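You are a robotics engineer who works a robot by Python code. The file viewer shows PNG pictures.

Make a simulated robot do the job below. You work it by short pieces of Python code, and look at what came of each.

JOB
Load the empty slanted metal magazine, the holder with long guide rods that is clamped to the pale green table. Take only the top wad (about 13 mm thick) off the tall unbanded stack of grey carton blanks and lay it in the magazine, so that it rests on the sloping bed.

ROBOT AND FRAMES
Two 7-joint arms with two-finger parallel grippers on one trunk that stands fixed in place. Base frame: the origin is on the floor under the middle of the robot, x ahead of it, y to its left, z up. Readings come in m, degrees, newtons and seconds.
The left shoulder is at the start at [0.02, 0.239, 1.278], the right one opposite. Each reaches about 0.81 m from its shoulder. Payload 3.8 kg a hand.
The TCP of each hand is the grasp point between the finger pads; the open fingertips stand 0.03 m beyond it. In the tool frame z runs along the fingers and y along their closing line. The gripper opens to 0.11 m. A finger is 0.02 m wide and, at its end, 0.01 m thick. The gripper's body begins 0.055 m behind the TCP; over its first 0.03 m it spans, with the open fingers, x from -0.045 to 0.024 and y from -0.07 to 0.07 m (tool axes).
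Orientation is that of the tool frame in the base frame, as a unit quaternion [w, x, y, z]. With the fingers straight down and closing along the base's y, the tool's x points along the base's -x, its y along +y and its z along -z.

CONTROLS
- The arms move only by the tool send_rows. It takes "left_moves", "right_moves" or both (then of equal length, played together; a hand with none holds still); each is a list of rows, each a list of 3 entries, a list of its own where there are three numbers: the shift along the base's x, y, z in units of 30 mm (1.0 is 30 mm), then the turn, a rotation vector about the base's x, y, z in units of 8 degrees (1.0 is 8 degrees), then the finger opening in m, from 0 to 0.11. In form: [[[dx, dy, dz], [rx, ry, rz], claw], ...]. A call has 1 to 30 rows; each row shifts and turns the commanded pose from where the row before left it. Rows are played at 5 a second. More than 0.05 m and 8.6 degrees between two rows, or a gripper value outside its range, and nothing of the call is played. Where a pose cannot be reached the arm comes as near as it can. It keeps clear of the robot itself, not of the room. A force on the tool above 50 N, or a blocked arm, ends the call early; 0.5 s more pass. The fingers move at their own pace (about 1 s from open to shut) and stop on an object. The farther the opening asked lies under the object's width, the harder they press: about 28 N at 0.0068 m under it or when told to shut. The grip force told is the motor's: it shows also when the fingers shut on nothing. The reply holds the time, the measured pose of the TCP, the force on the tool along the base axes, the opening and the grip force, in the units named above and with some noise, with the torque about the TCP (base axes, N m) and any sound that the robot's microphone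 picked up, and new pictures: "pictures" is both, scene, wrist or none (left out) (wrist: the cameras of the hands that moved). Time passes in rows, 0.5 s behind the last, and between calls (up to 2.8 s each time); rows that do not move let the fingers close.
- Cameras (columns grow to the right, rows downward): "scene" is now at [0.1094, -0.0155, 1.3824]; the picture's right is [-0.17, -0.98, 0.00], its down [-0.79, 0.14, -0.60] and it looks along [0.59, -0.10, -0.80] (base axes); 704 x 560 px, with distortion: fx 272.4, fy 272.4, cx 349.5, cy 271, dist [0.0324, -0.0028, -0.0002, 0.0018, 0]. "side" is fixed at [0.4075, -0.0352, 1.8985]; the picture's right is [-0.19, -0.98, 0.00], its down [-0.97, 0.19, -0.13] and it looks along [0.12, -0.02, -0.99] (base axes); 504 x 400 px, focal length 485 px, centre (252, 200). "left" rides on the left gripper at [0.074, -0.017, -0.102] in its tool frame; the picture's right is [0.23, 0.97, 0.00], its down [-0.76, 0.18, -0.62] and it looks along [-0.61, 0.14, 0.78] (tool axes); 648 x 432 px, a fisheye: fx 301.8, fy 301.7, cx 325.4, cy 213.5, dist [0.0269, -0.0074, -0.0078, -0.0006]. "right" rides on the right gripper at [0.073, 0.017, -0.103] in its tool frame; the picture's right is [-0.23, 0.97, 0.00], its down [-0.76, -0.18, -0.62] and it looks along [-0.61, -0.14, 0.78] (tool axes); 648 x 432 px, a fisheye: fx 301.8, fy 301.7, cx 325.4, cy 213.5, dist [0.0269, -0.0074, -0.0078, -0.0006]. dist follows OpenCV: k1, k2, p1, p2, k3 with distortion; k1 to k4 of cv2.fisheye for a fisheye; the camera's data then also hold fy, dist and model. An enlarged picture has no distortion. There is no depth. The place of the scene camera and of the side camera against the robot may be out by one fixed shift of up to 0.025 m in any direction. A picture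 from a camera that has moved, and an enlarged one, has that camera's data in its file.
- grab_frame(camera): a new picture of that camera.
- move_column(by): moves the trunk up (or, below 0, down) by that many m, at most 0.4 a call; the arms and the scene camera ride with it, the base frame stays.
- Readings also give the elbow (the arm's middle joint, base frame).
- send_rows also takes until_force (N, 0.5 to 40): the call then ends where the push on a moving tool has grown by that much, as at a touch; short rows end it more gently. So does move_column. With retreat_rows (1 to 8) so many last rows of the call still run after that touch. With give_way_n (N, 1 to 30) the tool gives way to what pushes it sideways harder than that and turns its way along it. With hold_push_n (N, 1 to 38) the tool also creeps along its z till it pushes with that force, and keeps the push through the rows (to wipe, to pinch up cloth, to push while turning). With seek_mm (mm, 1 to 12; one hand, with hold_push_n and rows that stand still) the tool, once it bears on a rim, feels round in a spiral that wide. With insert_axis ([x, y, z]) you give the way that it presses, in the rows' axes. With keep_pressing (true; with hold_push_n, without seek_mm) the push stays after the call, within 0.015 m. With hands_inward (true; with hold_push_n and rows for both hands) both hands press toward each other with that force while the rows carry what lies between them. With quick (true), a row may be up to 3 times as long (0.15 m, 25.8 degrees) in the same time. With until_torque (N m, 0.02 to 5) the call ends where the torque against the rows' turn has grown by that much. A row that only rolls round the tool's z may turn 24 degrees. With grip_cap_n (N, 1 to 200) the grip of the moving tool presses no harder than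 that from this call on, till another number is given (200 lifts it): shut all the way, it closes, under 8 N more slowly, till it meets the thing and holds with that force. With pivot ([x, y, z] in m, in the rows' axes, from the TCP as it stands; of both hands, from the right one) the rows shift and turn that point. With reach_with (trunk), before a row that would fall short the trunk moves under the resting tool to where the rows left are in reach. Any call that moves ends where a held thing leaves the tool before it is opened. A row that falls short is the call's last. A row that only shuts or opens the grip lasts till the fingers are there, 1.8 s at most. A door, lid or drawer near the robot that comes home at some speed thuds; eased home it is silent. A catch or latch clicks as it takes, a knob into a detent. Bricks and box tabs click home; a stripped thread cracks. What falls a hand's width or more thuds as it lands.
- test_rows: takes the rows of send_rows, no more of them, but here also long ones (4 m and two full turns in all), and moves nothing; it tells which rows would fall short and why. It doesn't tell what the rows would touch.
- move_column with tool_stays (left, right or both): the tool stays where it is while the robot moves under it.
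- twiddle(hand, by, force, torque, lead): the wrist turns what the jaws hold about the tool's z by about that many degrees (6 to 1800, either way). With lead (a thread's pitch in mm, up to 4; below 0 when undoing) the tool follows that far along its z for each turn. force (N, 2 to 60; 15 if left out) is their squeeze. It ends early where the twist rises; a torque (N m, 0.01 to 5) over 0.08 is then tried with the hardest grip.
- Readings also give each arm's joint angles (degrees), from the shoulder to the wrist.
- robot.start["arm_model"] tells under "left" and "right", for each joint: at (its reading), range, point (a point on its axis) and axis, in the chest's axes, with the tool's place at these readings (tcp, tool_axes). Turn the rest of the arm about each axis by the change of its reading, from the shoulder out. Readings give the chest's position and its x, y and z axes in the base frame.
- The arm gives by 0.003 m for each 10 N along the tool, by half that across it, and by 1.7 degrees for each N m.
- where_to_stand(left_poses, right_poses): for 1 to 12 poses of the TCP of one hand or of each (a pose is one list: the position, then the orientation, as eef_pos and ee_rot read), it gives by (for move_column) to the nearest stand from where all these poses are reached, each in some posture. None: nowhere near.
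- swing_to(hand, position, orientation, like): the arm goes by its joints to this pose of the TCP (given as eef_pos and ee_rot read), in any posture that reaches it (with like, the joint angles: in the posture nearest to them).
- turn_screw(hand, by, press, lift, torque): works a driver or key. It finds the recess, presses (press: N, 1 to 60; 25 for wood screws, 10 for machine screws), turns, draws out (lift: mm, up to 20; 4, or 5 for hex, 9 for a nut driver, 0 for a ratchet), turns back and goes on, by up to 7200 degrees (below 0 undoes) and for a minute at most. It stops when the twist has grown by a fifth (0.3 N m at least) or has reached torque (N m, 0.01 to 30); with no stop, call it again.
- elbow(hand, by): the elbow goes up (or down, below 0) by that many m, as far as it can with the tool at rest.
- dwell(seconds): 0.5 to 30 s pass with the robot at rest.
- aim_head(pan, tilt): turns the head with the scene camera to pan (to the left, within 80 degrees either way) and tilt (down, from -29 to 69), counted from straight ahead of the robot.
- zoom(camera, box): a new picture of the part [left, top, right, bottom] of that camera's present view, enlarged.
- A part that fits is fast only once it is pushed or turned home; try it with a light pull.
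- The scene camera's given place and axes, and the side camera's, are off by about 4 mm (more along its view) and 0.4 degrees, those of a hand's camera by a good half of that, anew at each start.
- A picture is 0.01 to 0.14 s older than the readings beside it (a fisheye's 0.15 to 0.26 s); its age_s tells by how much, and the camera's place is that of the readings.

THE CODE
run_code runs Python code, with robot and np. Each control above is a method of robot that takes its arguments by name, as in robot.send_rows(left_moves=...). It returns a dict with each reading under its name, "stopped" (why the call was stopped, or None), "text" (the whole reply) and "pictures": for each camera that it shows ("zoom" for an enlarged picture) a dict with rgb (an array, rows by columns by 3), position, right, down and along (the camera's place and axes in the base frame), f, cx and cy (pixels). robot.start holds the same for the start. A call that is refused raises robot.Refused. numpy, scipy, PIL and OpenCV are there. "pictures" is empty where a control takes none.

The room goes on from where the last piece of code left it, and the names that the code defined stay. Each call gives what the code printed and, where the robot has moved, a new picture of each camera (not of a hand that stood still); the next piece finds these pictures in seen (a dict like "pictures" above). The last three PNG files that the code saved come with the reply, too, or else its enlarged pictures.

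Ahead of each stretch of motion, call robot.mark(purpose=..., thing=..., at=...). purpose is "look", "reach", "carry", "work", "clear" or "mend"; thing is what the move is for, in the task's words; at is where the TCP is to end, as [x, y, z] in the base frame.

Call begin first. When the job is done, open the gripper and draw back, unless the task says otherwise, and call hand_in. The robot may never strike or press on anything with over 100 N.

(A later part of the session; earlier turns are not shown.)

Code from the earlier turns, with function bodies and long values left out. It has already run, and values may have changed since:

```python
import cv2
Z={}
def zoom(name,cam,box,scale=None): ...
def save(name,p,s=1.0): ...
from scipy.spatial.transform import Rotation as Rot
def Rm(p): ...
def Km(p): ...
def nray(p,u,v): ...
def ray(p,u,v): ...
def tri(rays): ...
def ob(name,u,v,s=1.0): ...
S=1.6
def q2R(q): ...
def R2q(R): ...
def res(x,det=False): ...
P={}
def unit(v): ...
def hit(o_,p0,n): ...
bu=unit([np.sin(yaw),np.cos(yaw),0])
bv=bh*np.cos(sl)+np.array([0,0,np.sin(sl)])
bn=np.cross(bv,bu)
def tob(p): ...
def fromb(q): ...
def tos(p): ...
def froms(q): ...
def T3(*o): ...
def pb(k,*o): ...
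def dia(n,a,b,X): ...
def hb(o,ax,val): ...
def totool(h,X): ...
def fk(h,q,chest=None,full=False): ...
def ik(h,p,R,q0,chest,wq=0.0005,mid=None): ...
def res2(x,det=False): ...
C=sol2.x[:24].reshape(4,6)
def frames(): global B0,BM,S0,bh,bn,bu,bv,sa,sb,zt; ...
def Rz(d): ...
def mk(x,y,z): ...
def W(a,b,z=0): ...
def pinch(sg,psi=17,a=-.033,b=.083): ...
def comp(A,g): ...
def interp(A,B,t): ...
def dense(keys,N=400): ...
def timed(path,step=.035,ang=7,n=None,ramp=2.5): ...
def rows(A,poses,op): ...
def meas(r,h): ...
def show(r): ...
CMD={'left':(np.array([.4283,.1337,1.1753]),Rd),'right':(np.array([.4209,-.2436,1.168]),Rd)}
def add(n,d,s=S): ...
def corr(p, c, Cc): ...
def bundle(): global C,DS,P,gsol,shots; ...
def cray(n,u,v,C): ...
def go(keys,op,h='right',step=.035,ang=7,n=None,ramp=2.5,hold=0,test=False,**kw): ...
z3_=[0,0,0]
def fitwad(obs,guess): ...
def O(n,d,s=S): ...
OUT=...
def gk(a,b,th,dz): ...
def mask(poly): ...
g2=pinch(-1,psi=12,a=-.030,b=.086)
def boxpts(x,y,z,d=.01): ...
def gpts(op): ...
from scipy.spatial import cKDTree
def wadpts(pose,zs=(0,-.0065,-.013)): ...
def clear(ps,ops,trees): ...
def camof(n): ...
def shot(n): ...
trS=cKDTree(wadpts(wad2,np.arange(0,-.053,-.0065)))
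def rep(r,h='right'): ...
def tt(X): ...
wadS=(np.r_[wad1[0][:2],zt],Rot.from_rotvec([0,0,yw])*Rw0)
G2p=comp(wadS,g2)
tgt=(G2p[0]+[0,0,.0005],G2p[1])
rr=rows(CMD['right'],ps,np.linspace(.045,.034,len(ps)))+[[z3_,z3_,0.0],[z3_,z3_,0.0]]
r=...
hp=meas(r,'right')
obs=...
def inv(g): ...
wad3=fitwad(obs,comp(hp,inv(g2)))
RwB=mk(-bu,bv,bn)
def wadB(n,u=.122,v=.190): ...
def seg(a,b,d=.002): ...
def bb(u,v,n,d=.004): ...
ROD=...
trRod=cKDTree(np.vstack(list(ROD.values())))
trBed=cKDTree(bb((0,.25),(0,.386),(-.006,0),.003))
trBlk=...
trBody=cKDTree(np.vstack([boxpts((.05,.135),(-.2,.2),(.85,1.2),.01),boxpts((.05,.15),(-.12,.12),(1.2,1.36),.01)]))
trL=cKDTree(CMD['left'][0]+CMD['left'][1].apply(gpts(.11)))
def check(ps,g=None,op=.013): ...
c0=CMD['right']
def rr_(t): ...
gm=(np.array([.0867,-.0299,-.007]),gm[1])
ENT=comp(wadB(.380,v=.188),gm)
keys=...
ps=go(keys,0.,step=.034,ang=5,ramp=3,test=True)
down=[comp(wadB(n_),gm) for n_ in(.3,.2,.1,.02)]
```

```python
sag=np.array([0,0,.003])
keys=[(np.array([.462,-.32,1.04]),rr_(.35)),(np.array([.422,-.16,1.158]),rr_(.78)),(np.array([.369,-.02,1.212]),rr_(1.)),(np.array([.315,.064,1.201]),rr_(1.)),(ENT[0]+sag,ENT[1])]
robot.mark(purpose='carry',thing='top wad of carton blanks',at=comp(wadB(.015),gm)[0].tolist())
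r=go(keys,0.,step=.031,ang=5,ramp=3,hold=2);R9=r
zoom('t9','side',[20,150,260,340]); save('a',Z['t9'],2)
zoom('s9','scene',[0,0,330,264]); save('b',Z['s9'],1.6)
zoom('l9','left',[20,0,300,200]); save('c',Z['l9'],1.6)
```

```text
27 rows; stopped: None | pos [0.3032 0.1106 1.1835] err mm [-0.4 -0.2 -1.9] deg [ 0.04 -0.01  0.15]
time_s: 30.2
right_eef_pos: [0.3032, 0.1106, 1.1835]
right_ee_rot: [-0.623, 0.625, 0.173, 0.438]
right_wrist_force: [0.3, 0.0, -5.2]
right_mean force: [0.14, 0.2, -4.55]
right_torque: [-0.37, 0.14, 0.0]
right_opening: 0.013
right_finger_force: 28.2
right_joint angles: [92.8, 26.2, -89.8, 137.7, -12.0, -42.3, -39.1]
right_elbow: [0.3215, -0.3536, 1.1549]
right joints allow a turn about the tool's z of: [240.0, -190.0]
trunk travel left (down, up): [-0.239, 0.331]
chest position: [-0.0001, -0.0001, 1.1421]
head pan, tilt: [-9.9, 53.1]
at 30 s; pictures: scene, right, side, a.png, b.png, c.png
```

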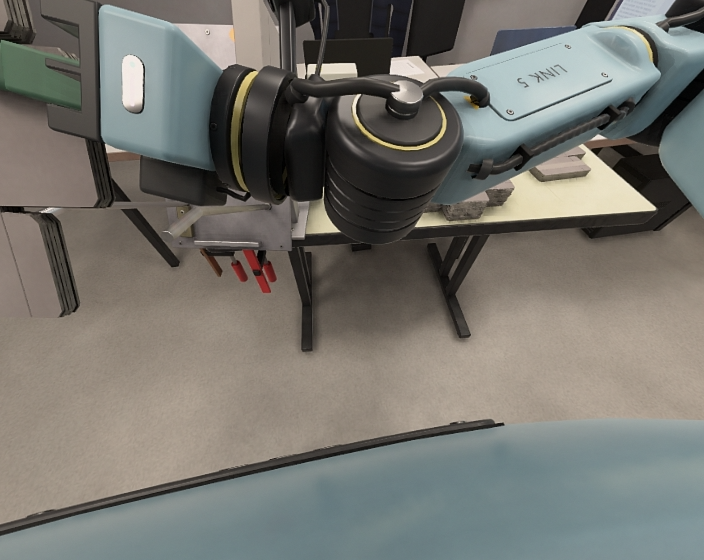

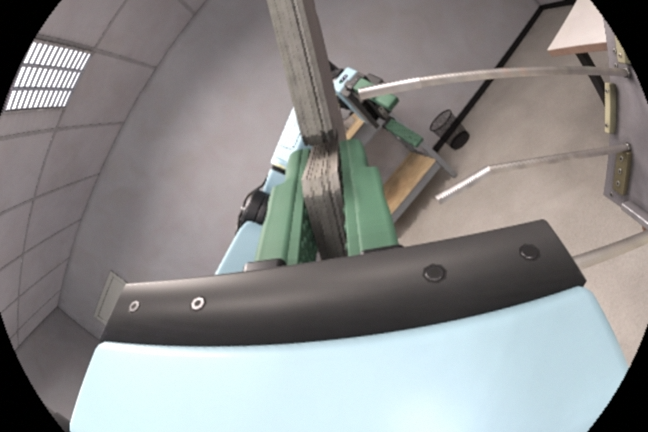

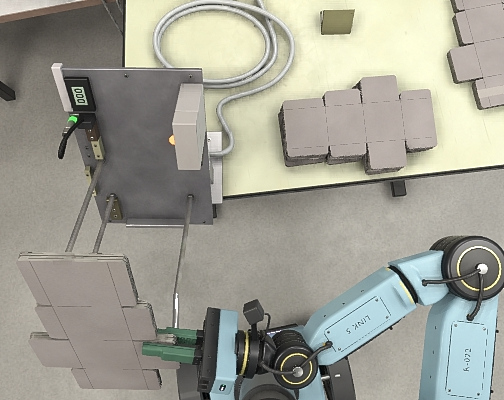

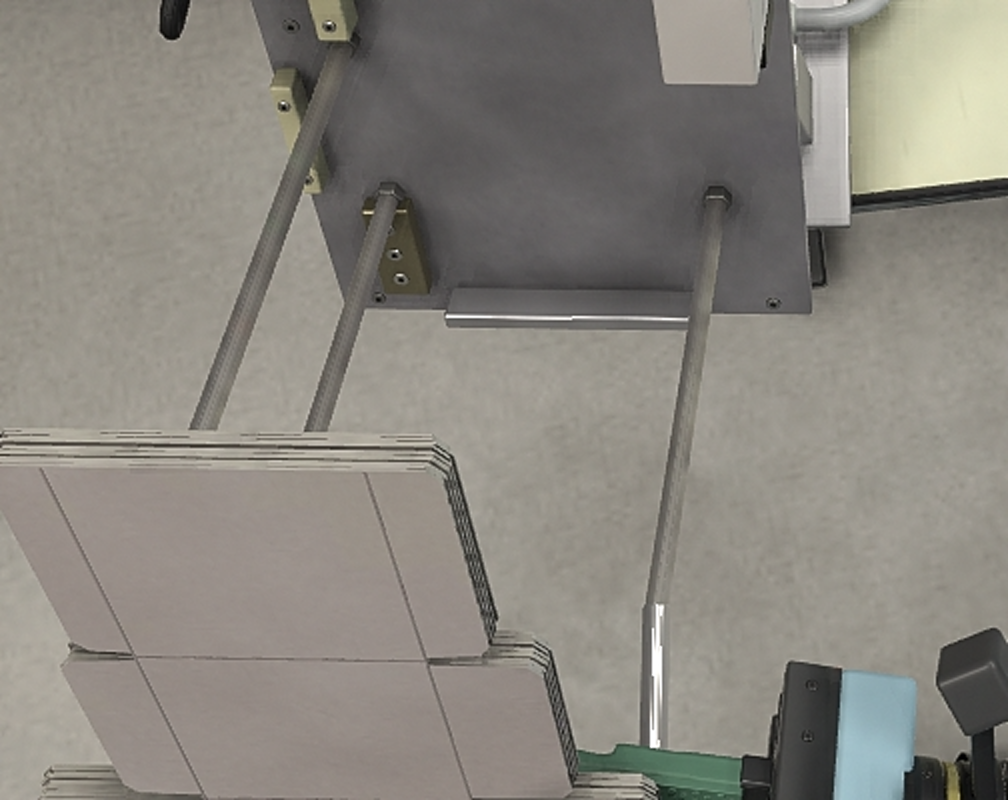

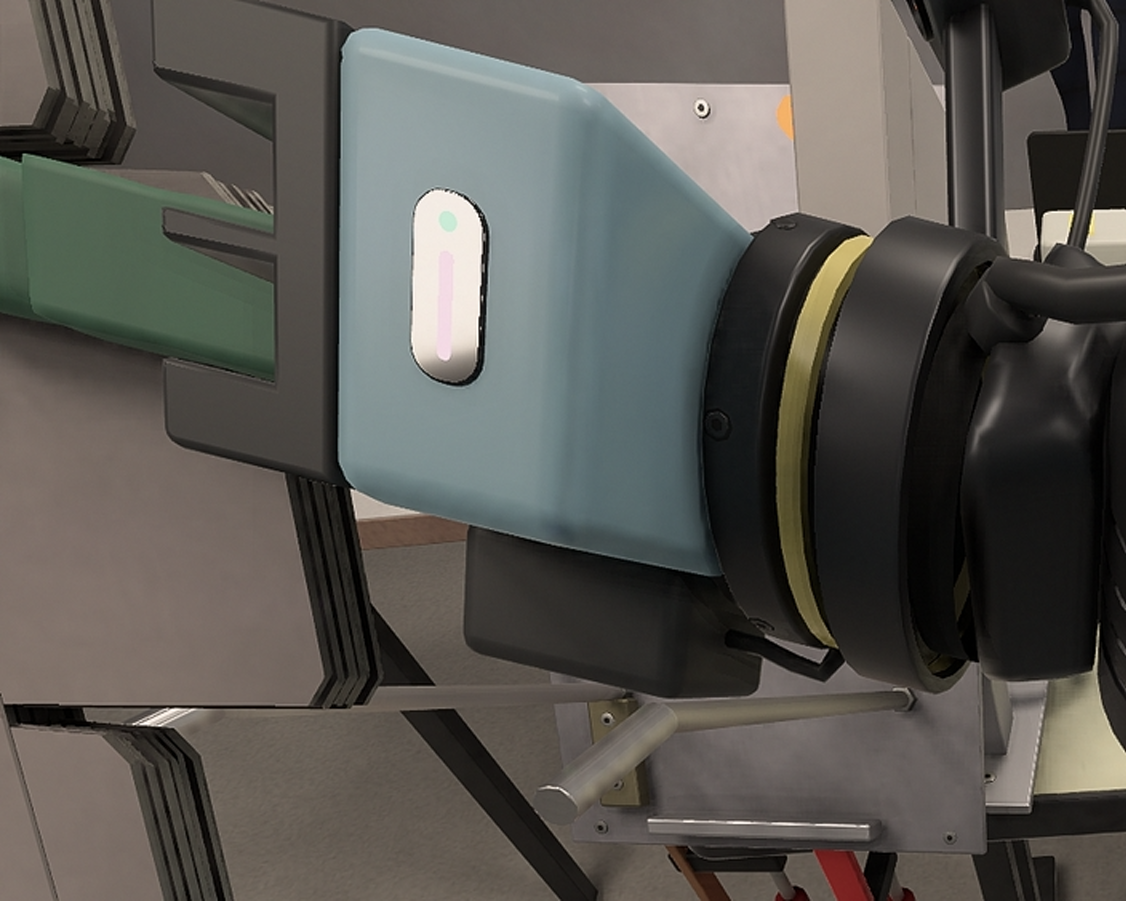

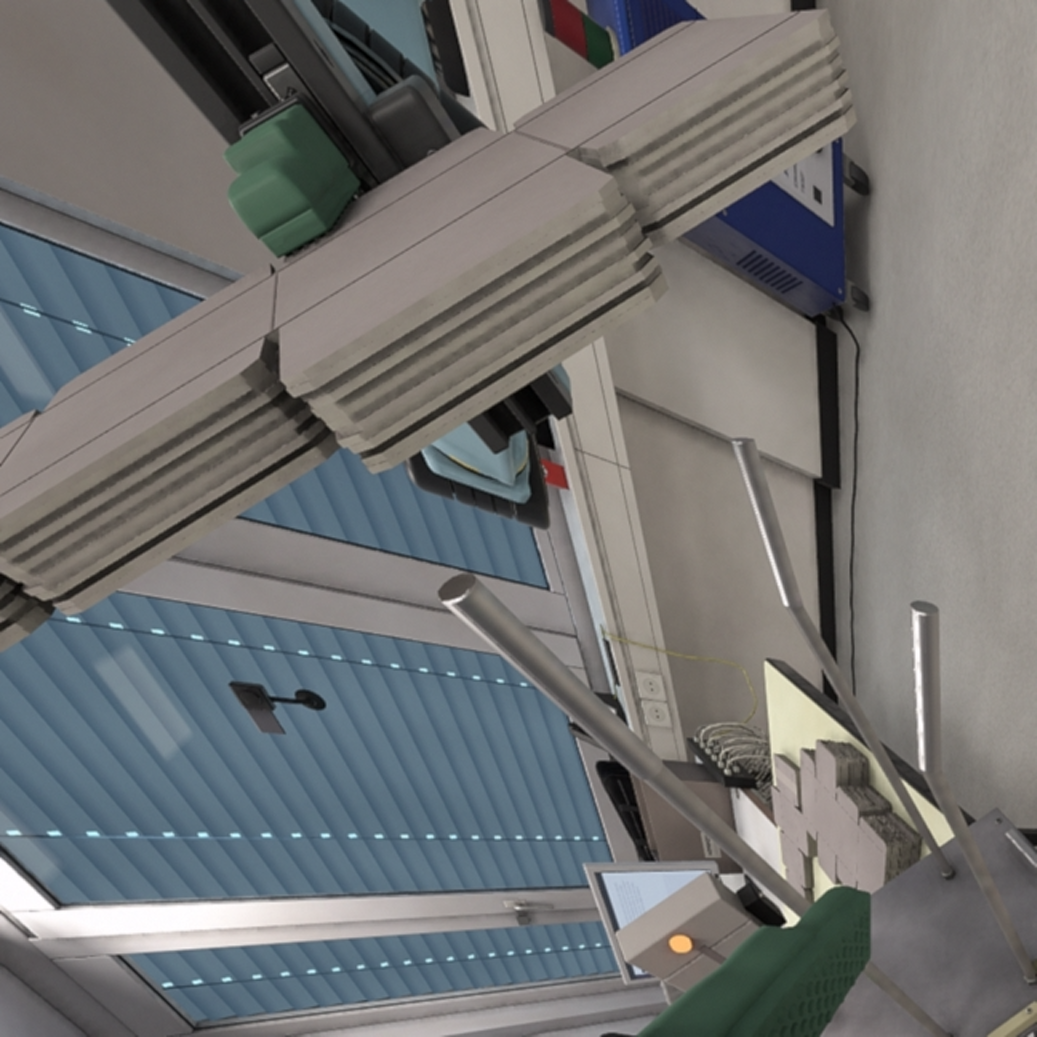

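```python
zoom('t9b','side',[10,240,210,399]); save('a',Z['t9b'],2)
zoom('r9','right',[300,20,648,260]); save('b',Z['r9'],1.6)
def proj(n,X):
    o,R=corr(Z[n],camof(n),C[camof(n)]);c=(np.atleast_2d(X)-o)@R;return np.c_[Z[n]['cx']+Z[n]['f']*c[:,0]/c[:,2],Z[n]['cy']+Z[n]['f']*c[:,1]/c[:,2]],c[:,2]
def overlay(n,pose,s,name):
    im=cv2.resize(Z[n]['rgb'],None,fx=s,fy=s,interpolation=cv2.INTER_CUBIC).copy()
    def pl(X,col):
        uv,d=proj(n,X);uv=(uv+.5)*s-.5
        for i in range(len(uv)-1):
            if d[i]>.02 and d[i+1]>.02: cv2.line(im,tuple(np.round(uv[i]*8).astype(int).tolist()),tuple(np.round(uv[i+1]*8).astype(int).tolist()),col,1,cv2.LINE_AA,3)
    for z,col in((0,(255,0,0)),(-.013,(0,255,255))): pl(pose[0]+pose[1].apply([W(a/1000,b/1000,z) for a,b in list(OUT)+[OUT[0]]]),col)
    for k in ROD: pl(ROD[k],(255,255,0))
    save(name,im)
wp=comp(meas(R9,'right'),inv(gm));print(tob(wp[0])*1000,np.degrees((RwB.inv()*wp[1]).as_rotvec()))
overlay('l9',wp,1.6,'c')
```

```text
[121.6927 188.543  394.1448] [0.003  0.1471 0.0638]
at 30 s; pictures: a.png, b.png, c.png
```

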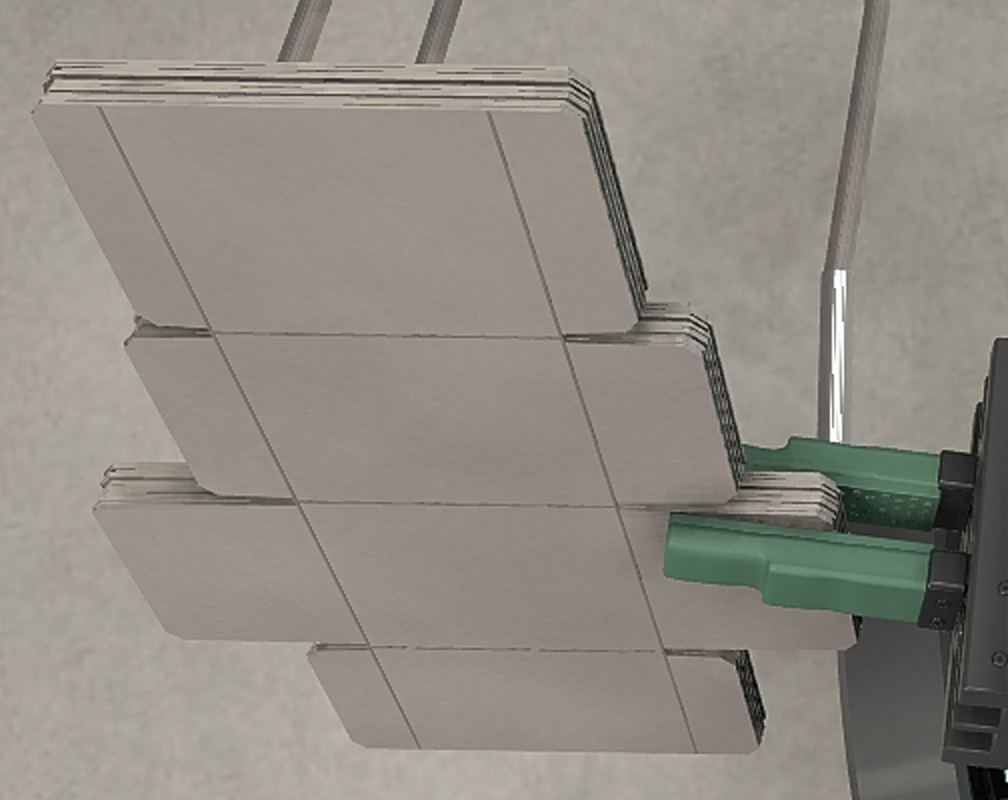

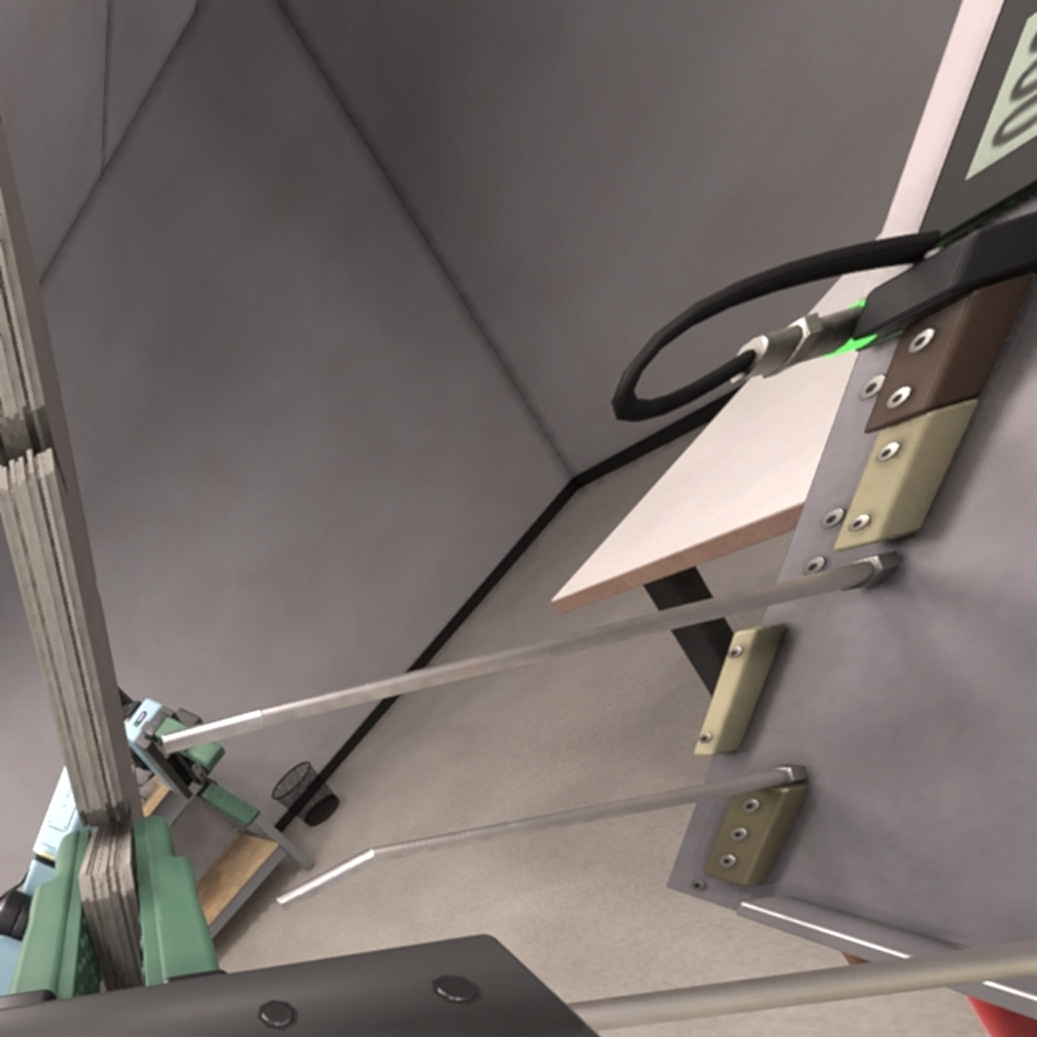

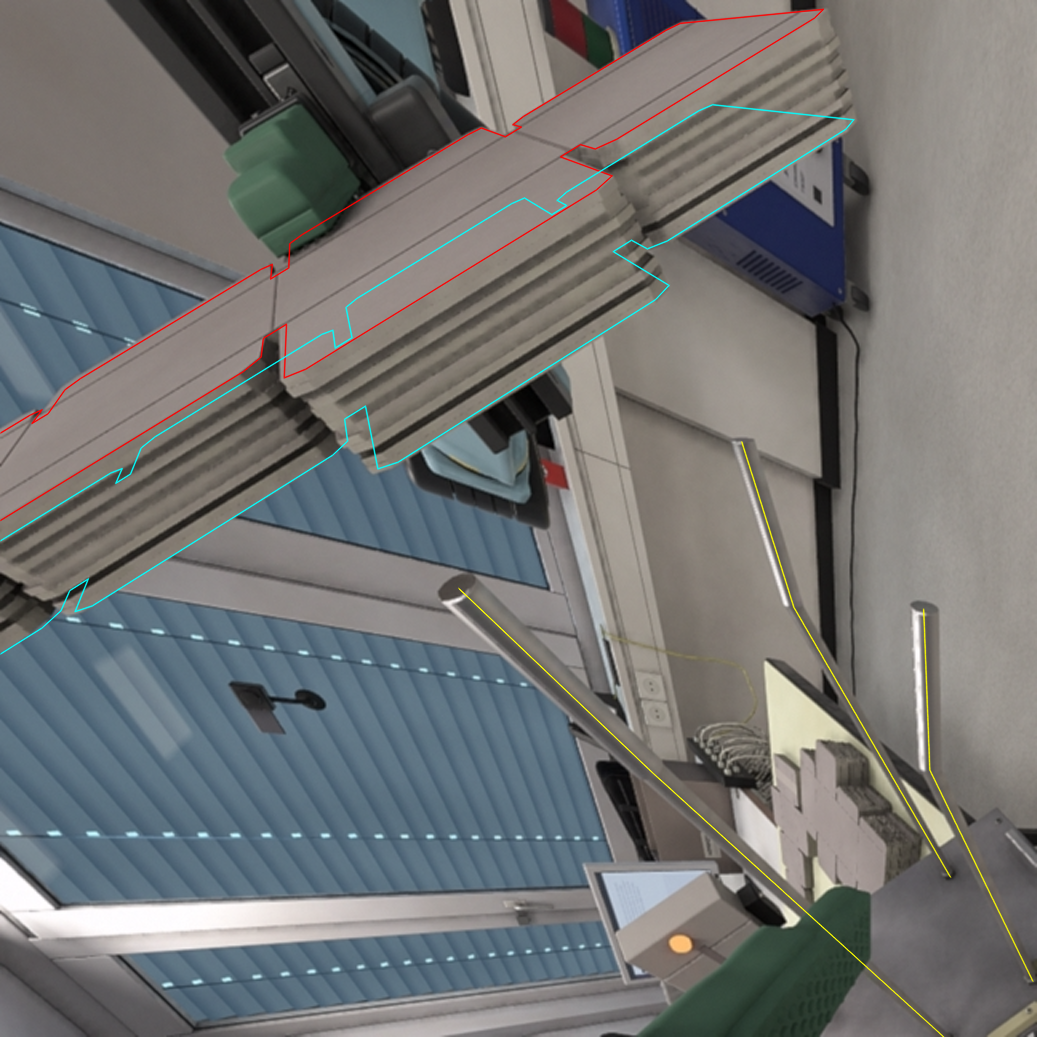

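```python
pb('loop',ob('t_mag',187,432,2),ob('r9',622,412,S),ob('l2_mag',278,935,S))
obs=O('t9b',dict(c0n=(100,107),c0f=(489,112),c1n=(215,333),c1f=(563,336),c2n=(299,502),c2f=(618,507),c3n=(371,647),c3f=(664,651),c4n=(421,749),c4f=(696,753)),2)+O('l9',dict(c2n=(273,331),c3n=(569,152)))+O('s9',dict(c3f=(3,700)))
w9=fitwad(obs,wp);print(tob(w9[0])*1000,np.degrees((RwB.inv()*w9[1]).as_rotvec()))
def wadT(n,u=.1225,v=.1915,tilt=0):
    R=Rot.from_rotvec(bv*np.radians(tilt))*RwB
    return fromb([u,v,n])+R.apply([0,0,.013]),R
t_=wadT(.01,tilt=4.5);print('left end n',tob(t_[0]+t_[1].apply(W(-.054,-.105,-.013))),'right',tob(t_[0]+t_[1].apply(W(-.054,.105,-.013))))
```

```text
loop [0.6279 0.2422 1.1183] [232.3 289.  120.3] [3.6, 11.3, 13.9]
res mm [0.3 0.3 0.4 0.5 0.3 0.1 0.2 0.3 0.1 0.5 0.8 0.6 2.3]
[121.0181 189.9723 394.0182] [0.1008 0.1856 0.0557]
left end n [0.2272 0.1375 0.0182] right [0.0178 0.1375 0.0018]
at 30 s; pictures: none, as the robot has not moved
```

```python
sag=np.array([0,0,.002])
def K(n,v=.1908,tilt=0,u=.123):
    T=comp(wadT(n,u=u,v=v,tilt=-tilt),gm);return T[0]+sag,T[1]
keys=[K(.362,.1865),K(.30,.1885),K(.24,.1905),K(.12,tilt=1),K(.028,tilt=4)]
ps=go(keys,0.,step=.022,ang=3,ramp=4,test=True);check([(p_-sag,R_) for p_,R_ in ps][::2]+[(ps[-1][0]-sag,ps[-1][1])])
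fin=K(.0125,tilt=4.5);check([(fin[0]-sag,fin[1])])
robot.mark(purpose='carry',thing='top wad of carton blanks',at=fin[0].tolist())
r=go(keys,0.,step=.022,ang=3,ramp=4,hold=2);R10=r
zoom('t10','side',[40,50,260,240]); save('a',Z['t10'],2)
zoom('r10','right',[170,0,490,280]); save('b',Z['r10'],1.6)
zoom('l10','left',[200,50,400,250]); save('c',Z['l10'],1.6)
```

```text
19 every row is in reach
0 [0.307 0.11  1.18 ] wad rod/blk/bed/body/left/stack 14 253 376 89 122 508 hand 69 220 323 22 [ 92.  26. -90. 137. -13. -42. -39.] 0
1 [0.326 0.107 1.162] wad rod/blk/bed/body/left/stack 8 227 350 108 112 484 hand 62 198 297 41 [ 88.  28. -91. 134. -17. -37. -39.] 0
2 [0.36  0.1   1.136] wad rod/blk/bed/body/left/stack 8 184 306 142 108 444 hand 58 160 254 75 [ 82.  30. -90. 129. -23. -29. -37.] 0
3 [0.395 0.092 1.11 ] wad rod/blk/bed/body/left/stack 7 140 262 177 116 405 hand 56 126 210 110 [ 75.  31. -86. 122. -30. -21. -35.] 0
4 [0.429 0.085 1.084] wad rod/blk/bed/body/left/stack 5 96 218 211 134 367 hand 56 96 166 144 [ 67.  31. -80. 115. -36. -11. -35.] 0
5 [0.462 0.078 1.056] wad rod/blk/bed/body/left/stack 4 53 173 244 162 329 hand 56 77 123 176 [ 59.  29. -72. 107. -39.  -1. -38.] 0
6 [0.496 0.07  1.029] wad rod/blk/bed/body/left/stack 4 13 128 278 198 294 hand 56 74 80 208 [ 52.  26. -65.  98. -40.   8. -42.] 0
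7 [0.529 0.063 1.001] wad rod/blk/bed/body/left/stack 4 11 81 312 238 262 hand 56 72 38 239 [ 49.  22. -60.  88. -39.  16. -48.] 0
8 [0.558 0.057 0.978] wad rod/blk/bed/body/left/stack 3 11 38 341 275 237 hand 55 71 15 264 [ 48.  18. -56.  79. -39.  21. -52.] 0
9 [0.569 0.055 0.968] wad rod/blk/bed/body/left/stack 3 7 21 353 291 228 hand 55 71 15 274 [ 48.  17. -55.  75. -39.  23. -54.] 0
10 [0.569 0.055 0.968] wad rod/blk/bed/body/left/stack 3 7 21 353 291 228 hand 55 71 15 274 [ 48.  17. -55.  75. -39.  23. -54.] 0
0 [0.581 0.053 0.959] wad rod/blk/bed/body/left/stack 3 7 5 364 307 220 hand 54 71 2 284 [ 54.  19. -67.  71. -12.  23. -73.] 0
21 rows; stopped: None | pos [0.5705 0.0537 0.9682] err mm [ 1.1 -1.3 -2. ] deg [-0.03 -0.05  0.  ]
time_s: 34.7
right_eef_pos: [0.5705, 0.0537, 0.9682]
right_ee_rot: [-0.597, 0.645, 0.162, 0.449]
right_wrist_force: [-0.2, -0.3, -5.1]
right_mean force: [0.21, 0.06, -5.0]
right_torque: [-0.36, 0.15, -0.03]
right_opening: 0.013
right_finger_force: 28.3
right_joint angles: [45.7, 15.6, -50.9, 75.6, -47.4, 25.4, -47.7]
right_elbow: [0.2591, -0.3004, 0.9312]
right joints allow a turn about the tool's z of: [300.0, -130.0]
trunk travel left (down, up): [-0.239, 0.331]
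chest position: [0.0008, 0.0009, 1.1371]
head pan, tilt: [-9.9, 53.1]
at 35 s; pictures: scene, right, side, a.png, b.png, c.png
```

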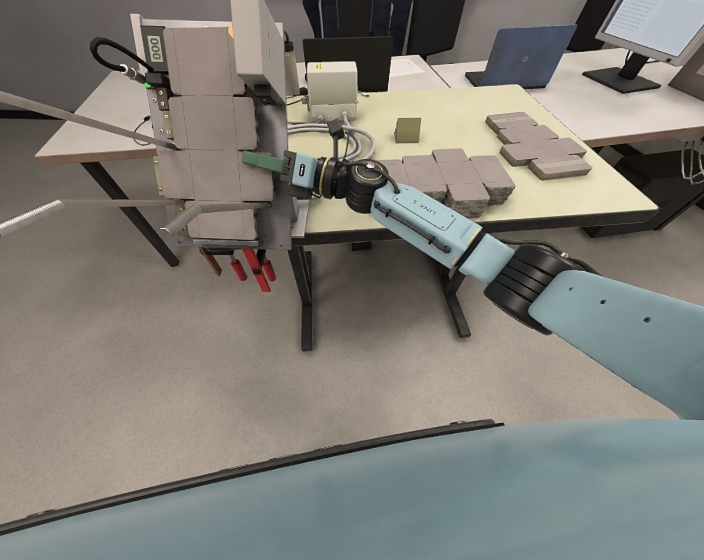

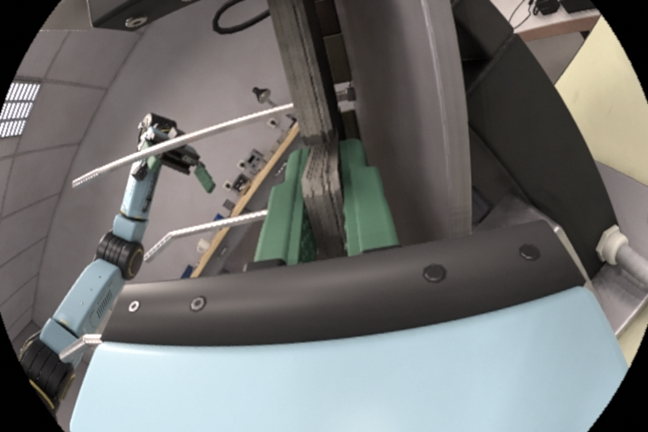

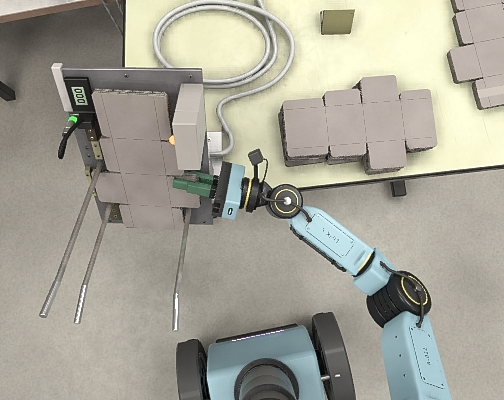

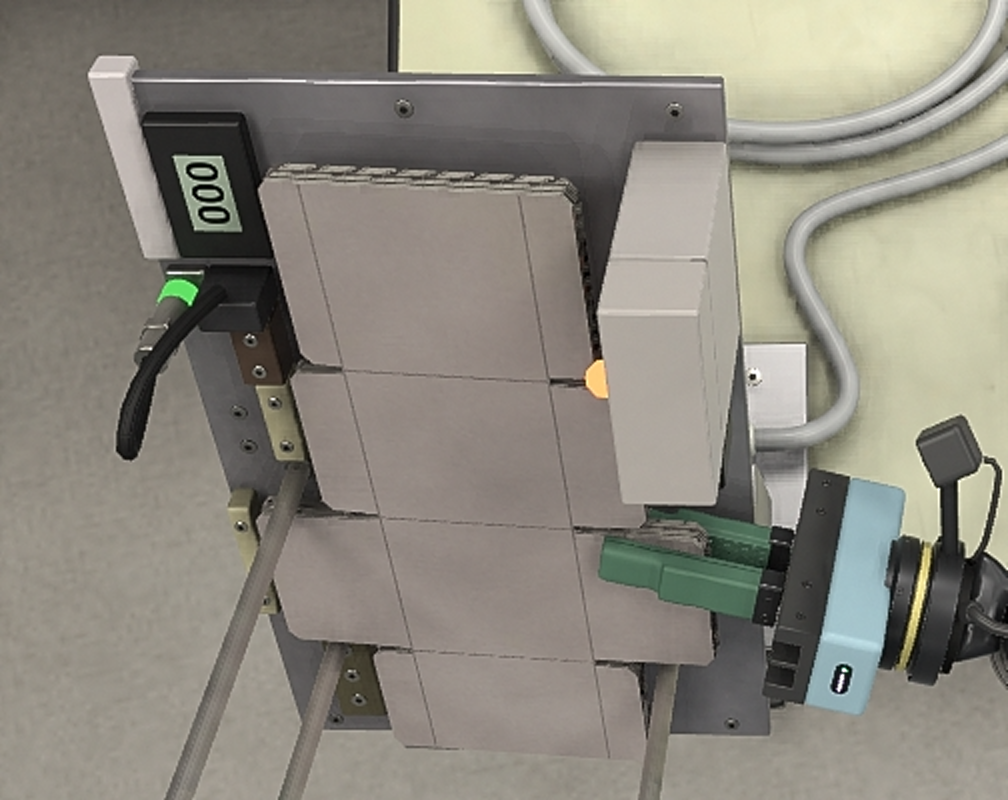

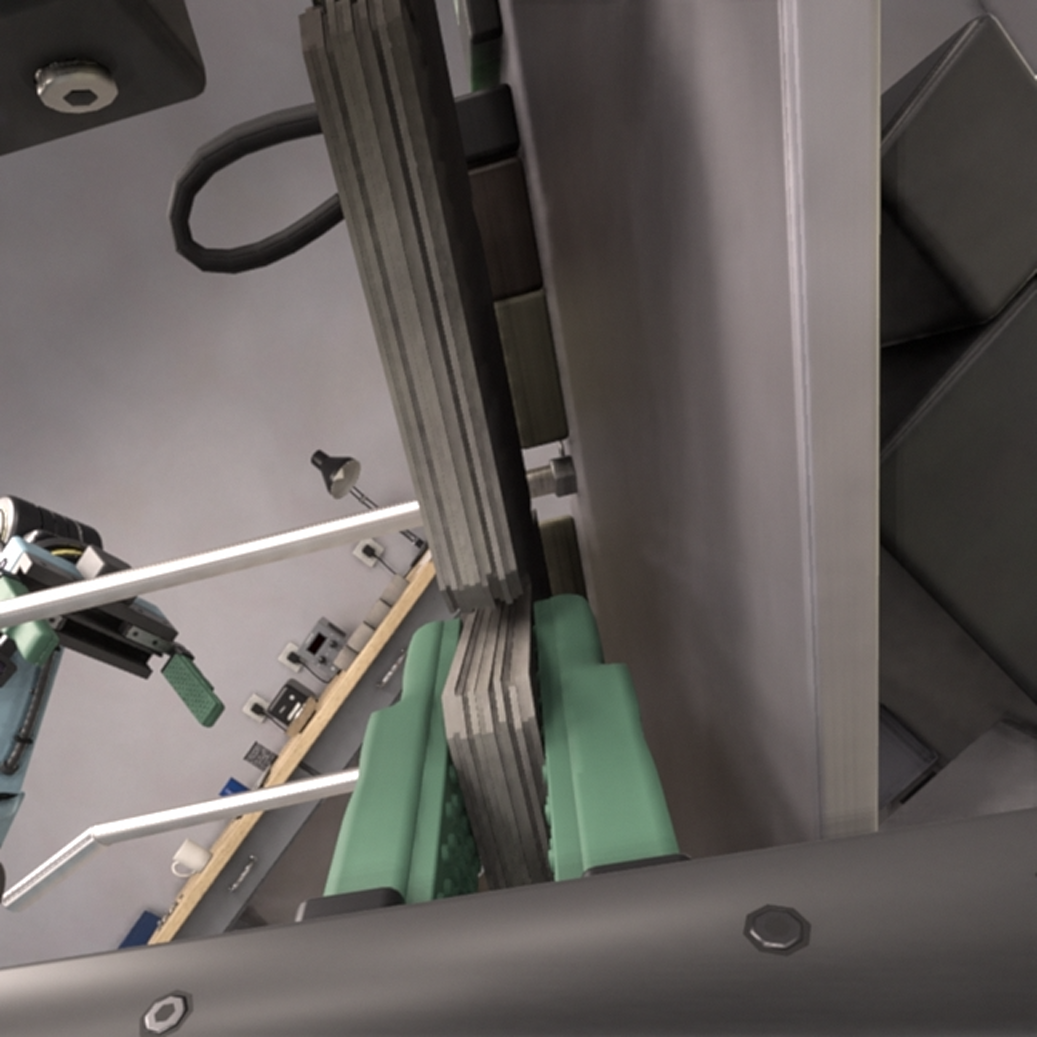

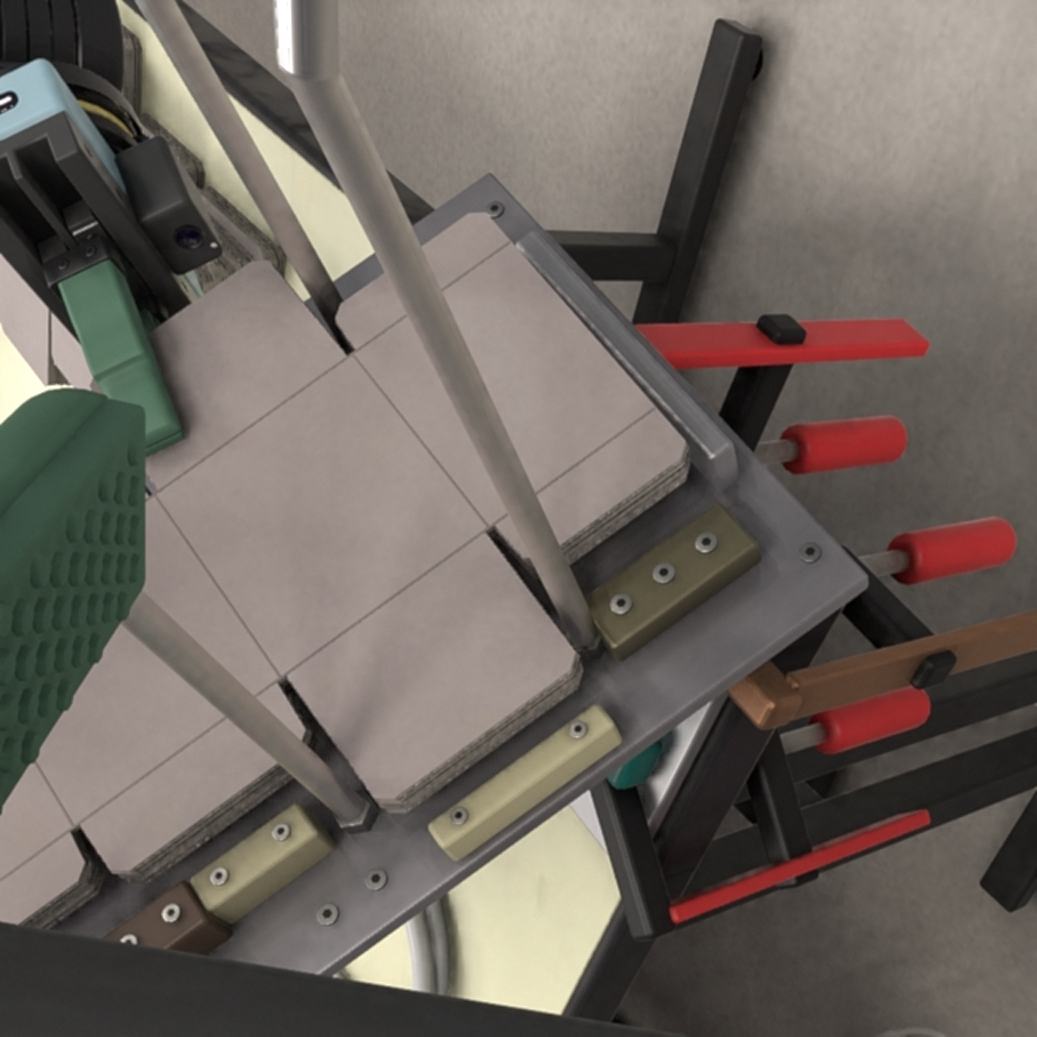

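```python
hp=meas(R10,'right');wp=comp(hp,inv(gm));print(tob(wp[0])*1000,np.degrees((RwB.inv()*wp[1]).as_rotvec()))
obs=O('t10',dict(c0n=(297,184),c0f=(520,196),c1n=(343,371),c1f=(549,381),c2n=(381,516),c2f=(573,528),c3n=(413,650),c3f=(594,659),c4n=(436,748),c4f=(609,756)),2)+O('l10',dict(c1n=(76,827),c2n=(283,677),c3n=(494,527),c4n=(657,409),c2f=(154,496),c3f=(353,354),c4f=(513,242)))
w10=fitwad(obs,wp);print(tob(w10[0])*1000,np.degrees((RwB.inv()*w10[1]).as_rotvec()))
for q in[(-14,-105),(-93.5,-105),(-14,105),(-93.5,105),(-166,-66),(-166,66),(166,-62),(166,65)]: print(q,(tob(w10[0]+w10[1].apply(W(q[0]/1000,q[1]/1000,-.013)))*1000).round(1))
for nm,(u,v) in dict(tip=(582,597),step=(626,665),root=(678,853)).items():
    X=hit(ob('r10',u,v,S),hp[0]+hp[1].apply([.0105,0,0]),hp[1].apply([1,0,0]));print(nm,tt(X),(tob(X)*1000).round(1))
for u,v in[(783,50),(805,400),(820,830)]: print('bed edge',hb(ob('r10',u,v,S),0,0.))
```

```text
[122.8763 191.613   39.9727] [ 0.0587 -4.0117  0.0169]
res mm [0.3 0.9 0.4 0.2 0.8 0.4 0.4 0.8 1.5 0.1 1.1 0.6 1.2 0.8 1.7 0.7 1. ]
[123.5781 190.8951  38.2311] [ 0.1761 -3.8518  0.1645]
(-14, -105) [227.4 176.6  18.2]
(-93.5, -105) [227.2  97.1  17.9]
(-14, 105) [ 17.9 177.2  32.3]
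(-93.5, 105) [17.7 97.7 32. ]
(-166, -66) [188.1  24.8  20.3]
(-166, 66) [56.4 25.1 29.2]
(166, -62) [185.1 356.8  21.6]
(166, 65) [ 58.3 357.1  30.1]
tip [10.5 15.9 22.4] [ 54.5 176.6  21.7]
step [10.5 20.5 -4.2] [ 28.1 171.1  19. ]
root [ 10.5  20.7 -45.3] [-12.  162.7  21.7]
bed edge [ -0.  229.6   2.4]
bed edge [ -0.  203.4   1.7]
bed edge [ -0.  153.8   1.7]
at 35 s; pictures: none, as the robot has not moved
```

```python
fin=K(.0145,v=.1912,tilt=4.9,u=.123)
robot.mark(purpose='carry',thing='top wad of carton blanks',at=fin[0].tolist())
r=go([fin],0.,step=.004,ang=1,ramp=1.5,hold=2,until_force=5);R11=r
hp=meas(r,'right');wp=comp(hp,inv(gm));print(tob(wp[0])*1000,np.degrees((RwB.inv()*wp[1]).as_rotvec()))
zoom('r11','right',[250,0,490,280]); save('b',Z['r11'],1.6)
zoom('l11','left',[230,100,370,240]); save('c',Z['l11'],1.6)
for u,v in[(0,0)]: pass
```

```text
7 rows; stopped: None | pos [0.5789 0.051  0.9611] err mm [-0.1 -2.1 -1.8] deg [ 0.35 -0.07  0.15]
time_s: 36.3
right_eef_pos: [0.5789, 0.051, 0.9611]
right_ee_rot: [-0.594, 0.647, 0.159, 0.451]
right_wrist_force: [0.1, -0.8, -5.0]
right_mean force: [0.0, -0.09, -5.03]
right_torque: [-0.37, 0.18, -0.02]
right_opening: 0.013
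right_finger_force: 28.1
right_joint angles: [45.7, 14.1, -49.7, 72.2, -47.1, 27.1, -49.6]
right_elbow: [0.2619, -0.2953, 0.9312]
right joints allow a turn about the tool's z of: [290.0, -130.0]
trunk travel left (down, up): [-0.234, 0.336]
chest position: [0.0008, 0.0009, 1.1371]
head pan, tilt: [-9.9, 53.1]
[121.9141 191.8705  27.8185] [-0.0153 -4.5568 -0.1798]
at 36 s; pictures: scene, right, side, b.png, c.png
```

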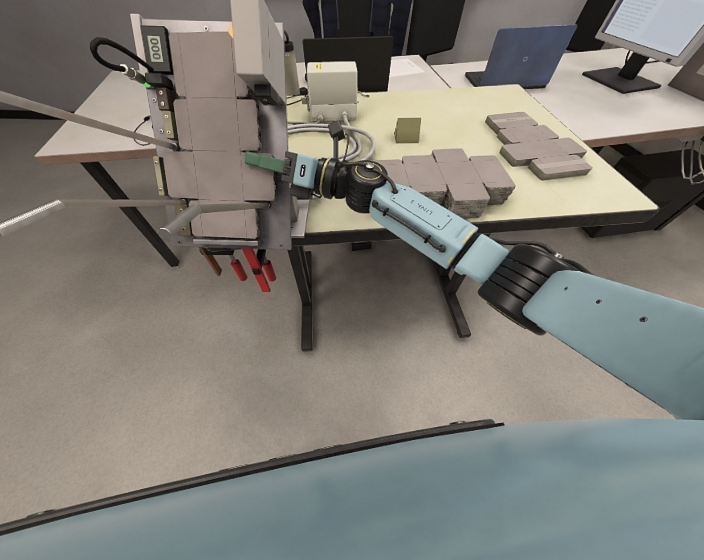

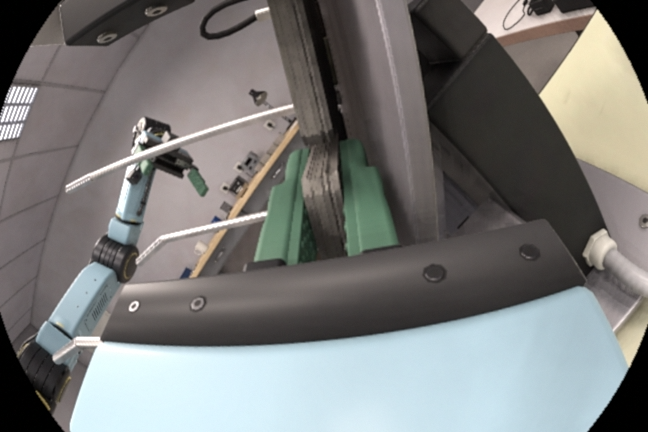

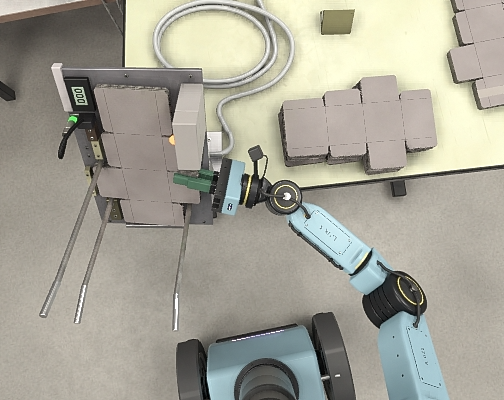

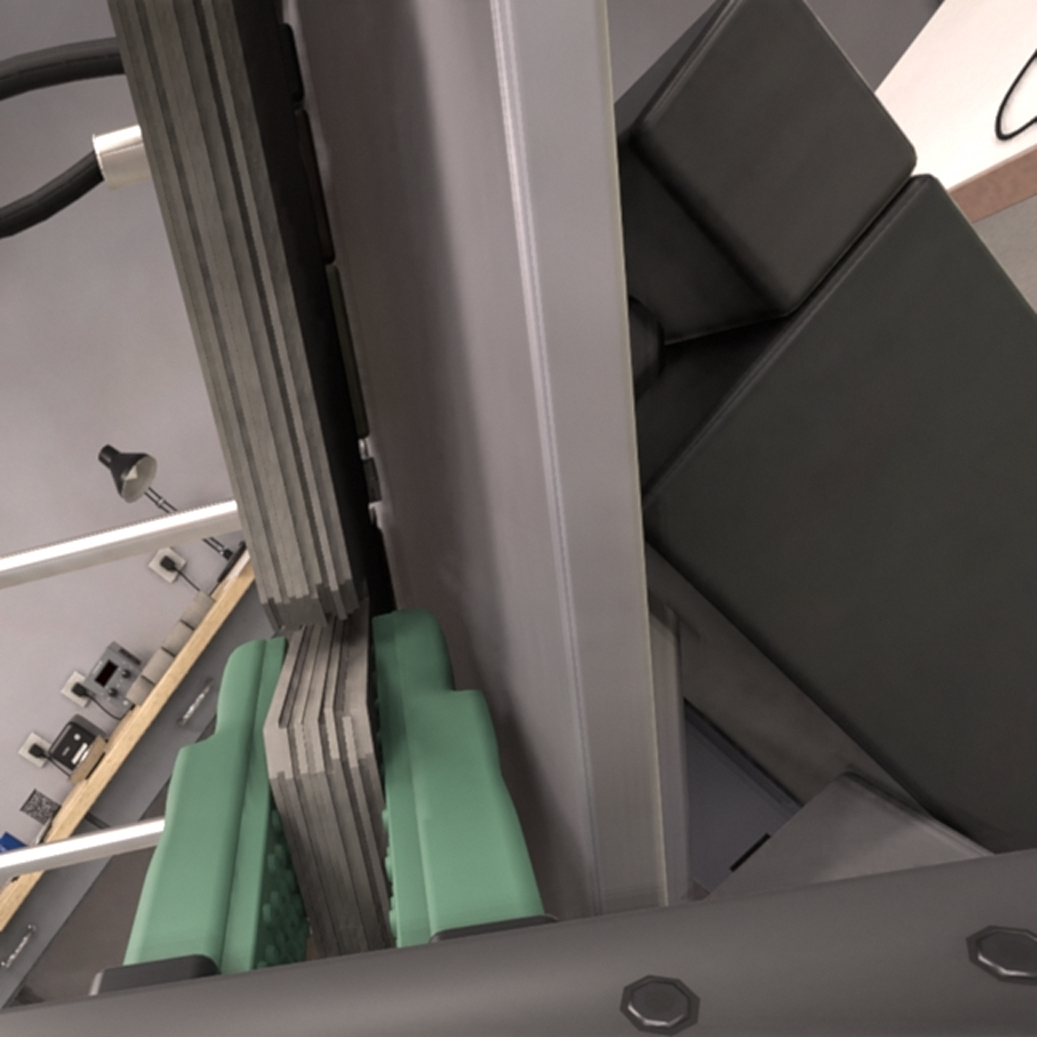

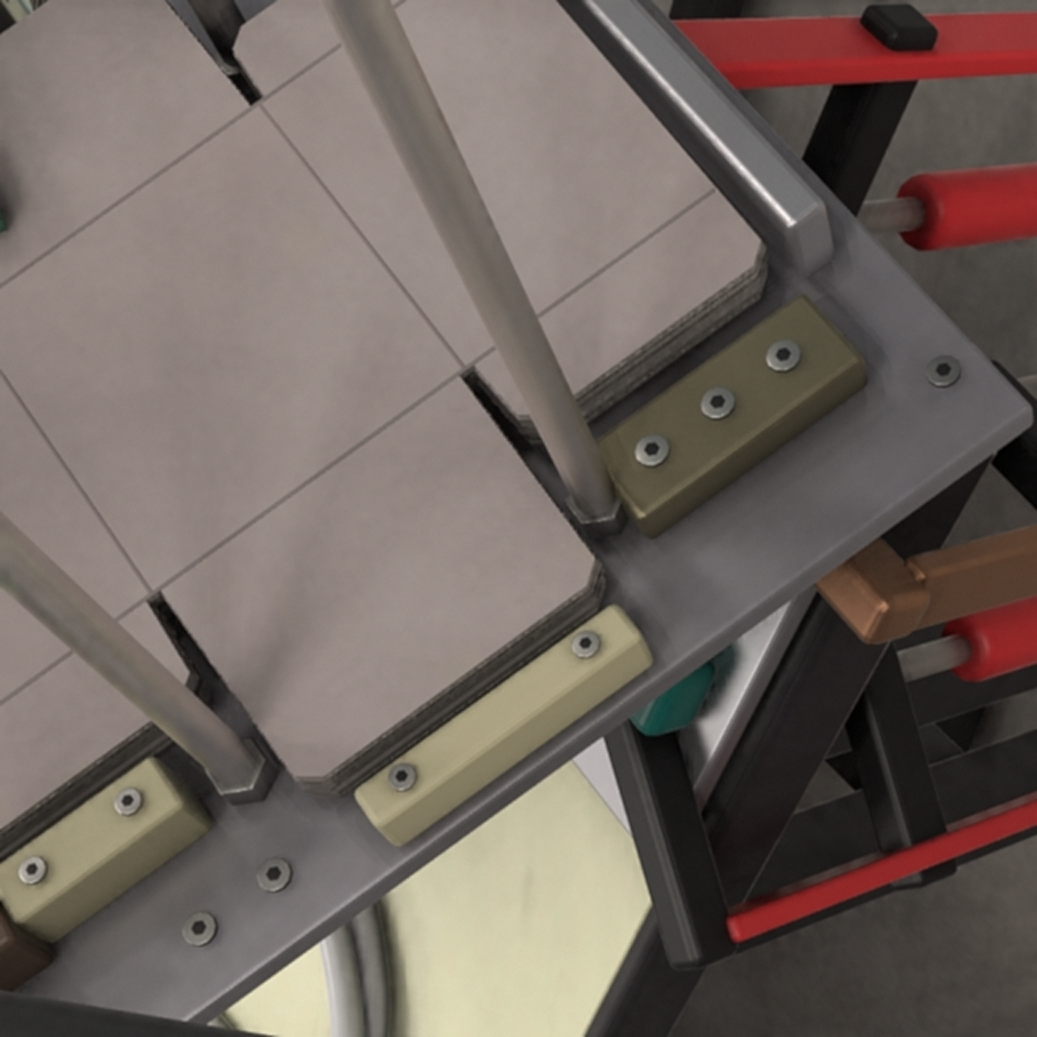

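```python
c0=CMD['right']
keys=[(c0[0]-bu*.075,c0[1]),(c0[0]-bu*.11+bn*.006,c0[1]),(c0[0]-bu*.18+bn*.035,c0[1])]
path=dense([c0]+keys)
d=np.array([.003,.009,.017,.026,.035,.044,.053,.063,.075,.092,.113,.137,.158,.173,.18])
du=np.array([-(p_-c0[0])@bu for p_,_ in path]);ps=[path[min(np.searchsorted(du,x),len(path)-1)] for x in d]
ops=np.interp(d,[0,.092,.158],[.021,.021,.11])
check(ps[8::3],op=.021);print([round(trS.query(ps[-1][0]+ps[-1][1].apply(gpts(.11)))[0].min()*1000)])
rr=[[z3_,z3_,.021],[z3_,z3_,.021]]+rows(c0,ps,ops)
print(robot.test_rows(right_moves=rr)['text'])
robot.mark(purpose='clear',thing='top wad of carton blanks',at=ps[-1][0].tolist())
r=robot.send_rows(right_moves=rr);CMD['right']=ps[-1];rep(r);R12=r
zoom('s12','scene',[130,10,330,260]); save('a',Z['s12'],1.6)
zoom('r12','right',[250,0,490,260]); save('b',Z['r12'],1.6)
zoom('l12','left',[200,50,400,250]); save('c',Z['l12'],1.6)
```

```text
0 [ 0.563 -0.02   0.963] wad rod/blk/bed/body/left/stack -3 0 7 347 340 165 hand 80 68 10 265 [ 41.  25. -47.  81. -45.  30. -48.] 0
1 [ 0.539 -0.078  0.972] wad rod/blk/bed/body/left/stack -4 0 21 323 367 145 hand 125 99 73 250 [ 37.  34. -43.  90. -42.  32. -47.] 0
2 [ 0.514 -0.117  0.985] wad rod/blk/bed/body/left/stack 6 1 42 298 383 156 hand 163 134 121 240 [ 33.  41. -40.  97. -40.  32. -45.] 0
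[90]
every row is in reach
stopped: None | err mm [ 0.1 -0.6 -2. ] deg [ 0.06 -0.    0.02]
time_s: 41.0
right_eef_pos: [0.5143, -0.1176, 0.9828]
right_ee_rot: [-0.592, 0.649, 0.159, 0.451]
right_wrist_force: [0.8, -0.4, 0.4]
right_torque: [-0.01, 0.0, 0.0]
right_opening: 0.1101
right_finger_force: 0.1
right_joint angles: [33.2, 41.3, -39.4, 96.8, -40.4, 32.3, -44.9]
right_elbow: [0.1791, -0.4365, 0.9389]
right joints allow a turn about the tool's z of: [290.0, -140.0]
trunk travel left (down, up): [-0.234, 0.336]
chest position: [0.0004, 0.0008, 1.1371]
head pan, tilt: [-9.9, 53.1]
at 41 s; pictures: scene, right, side, a.png, b.png, c.png
```

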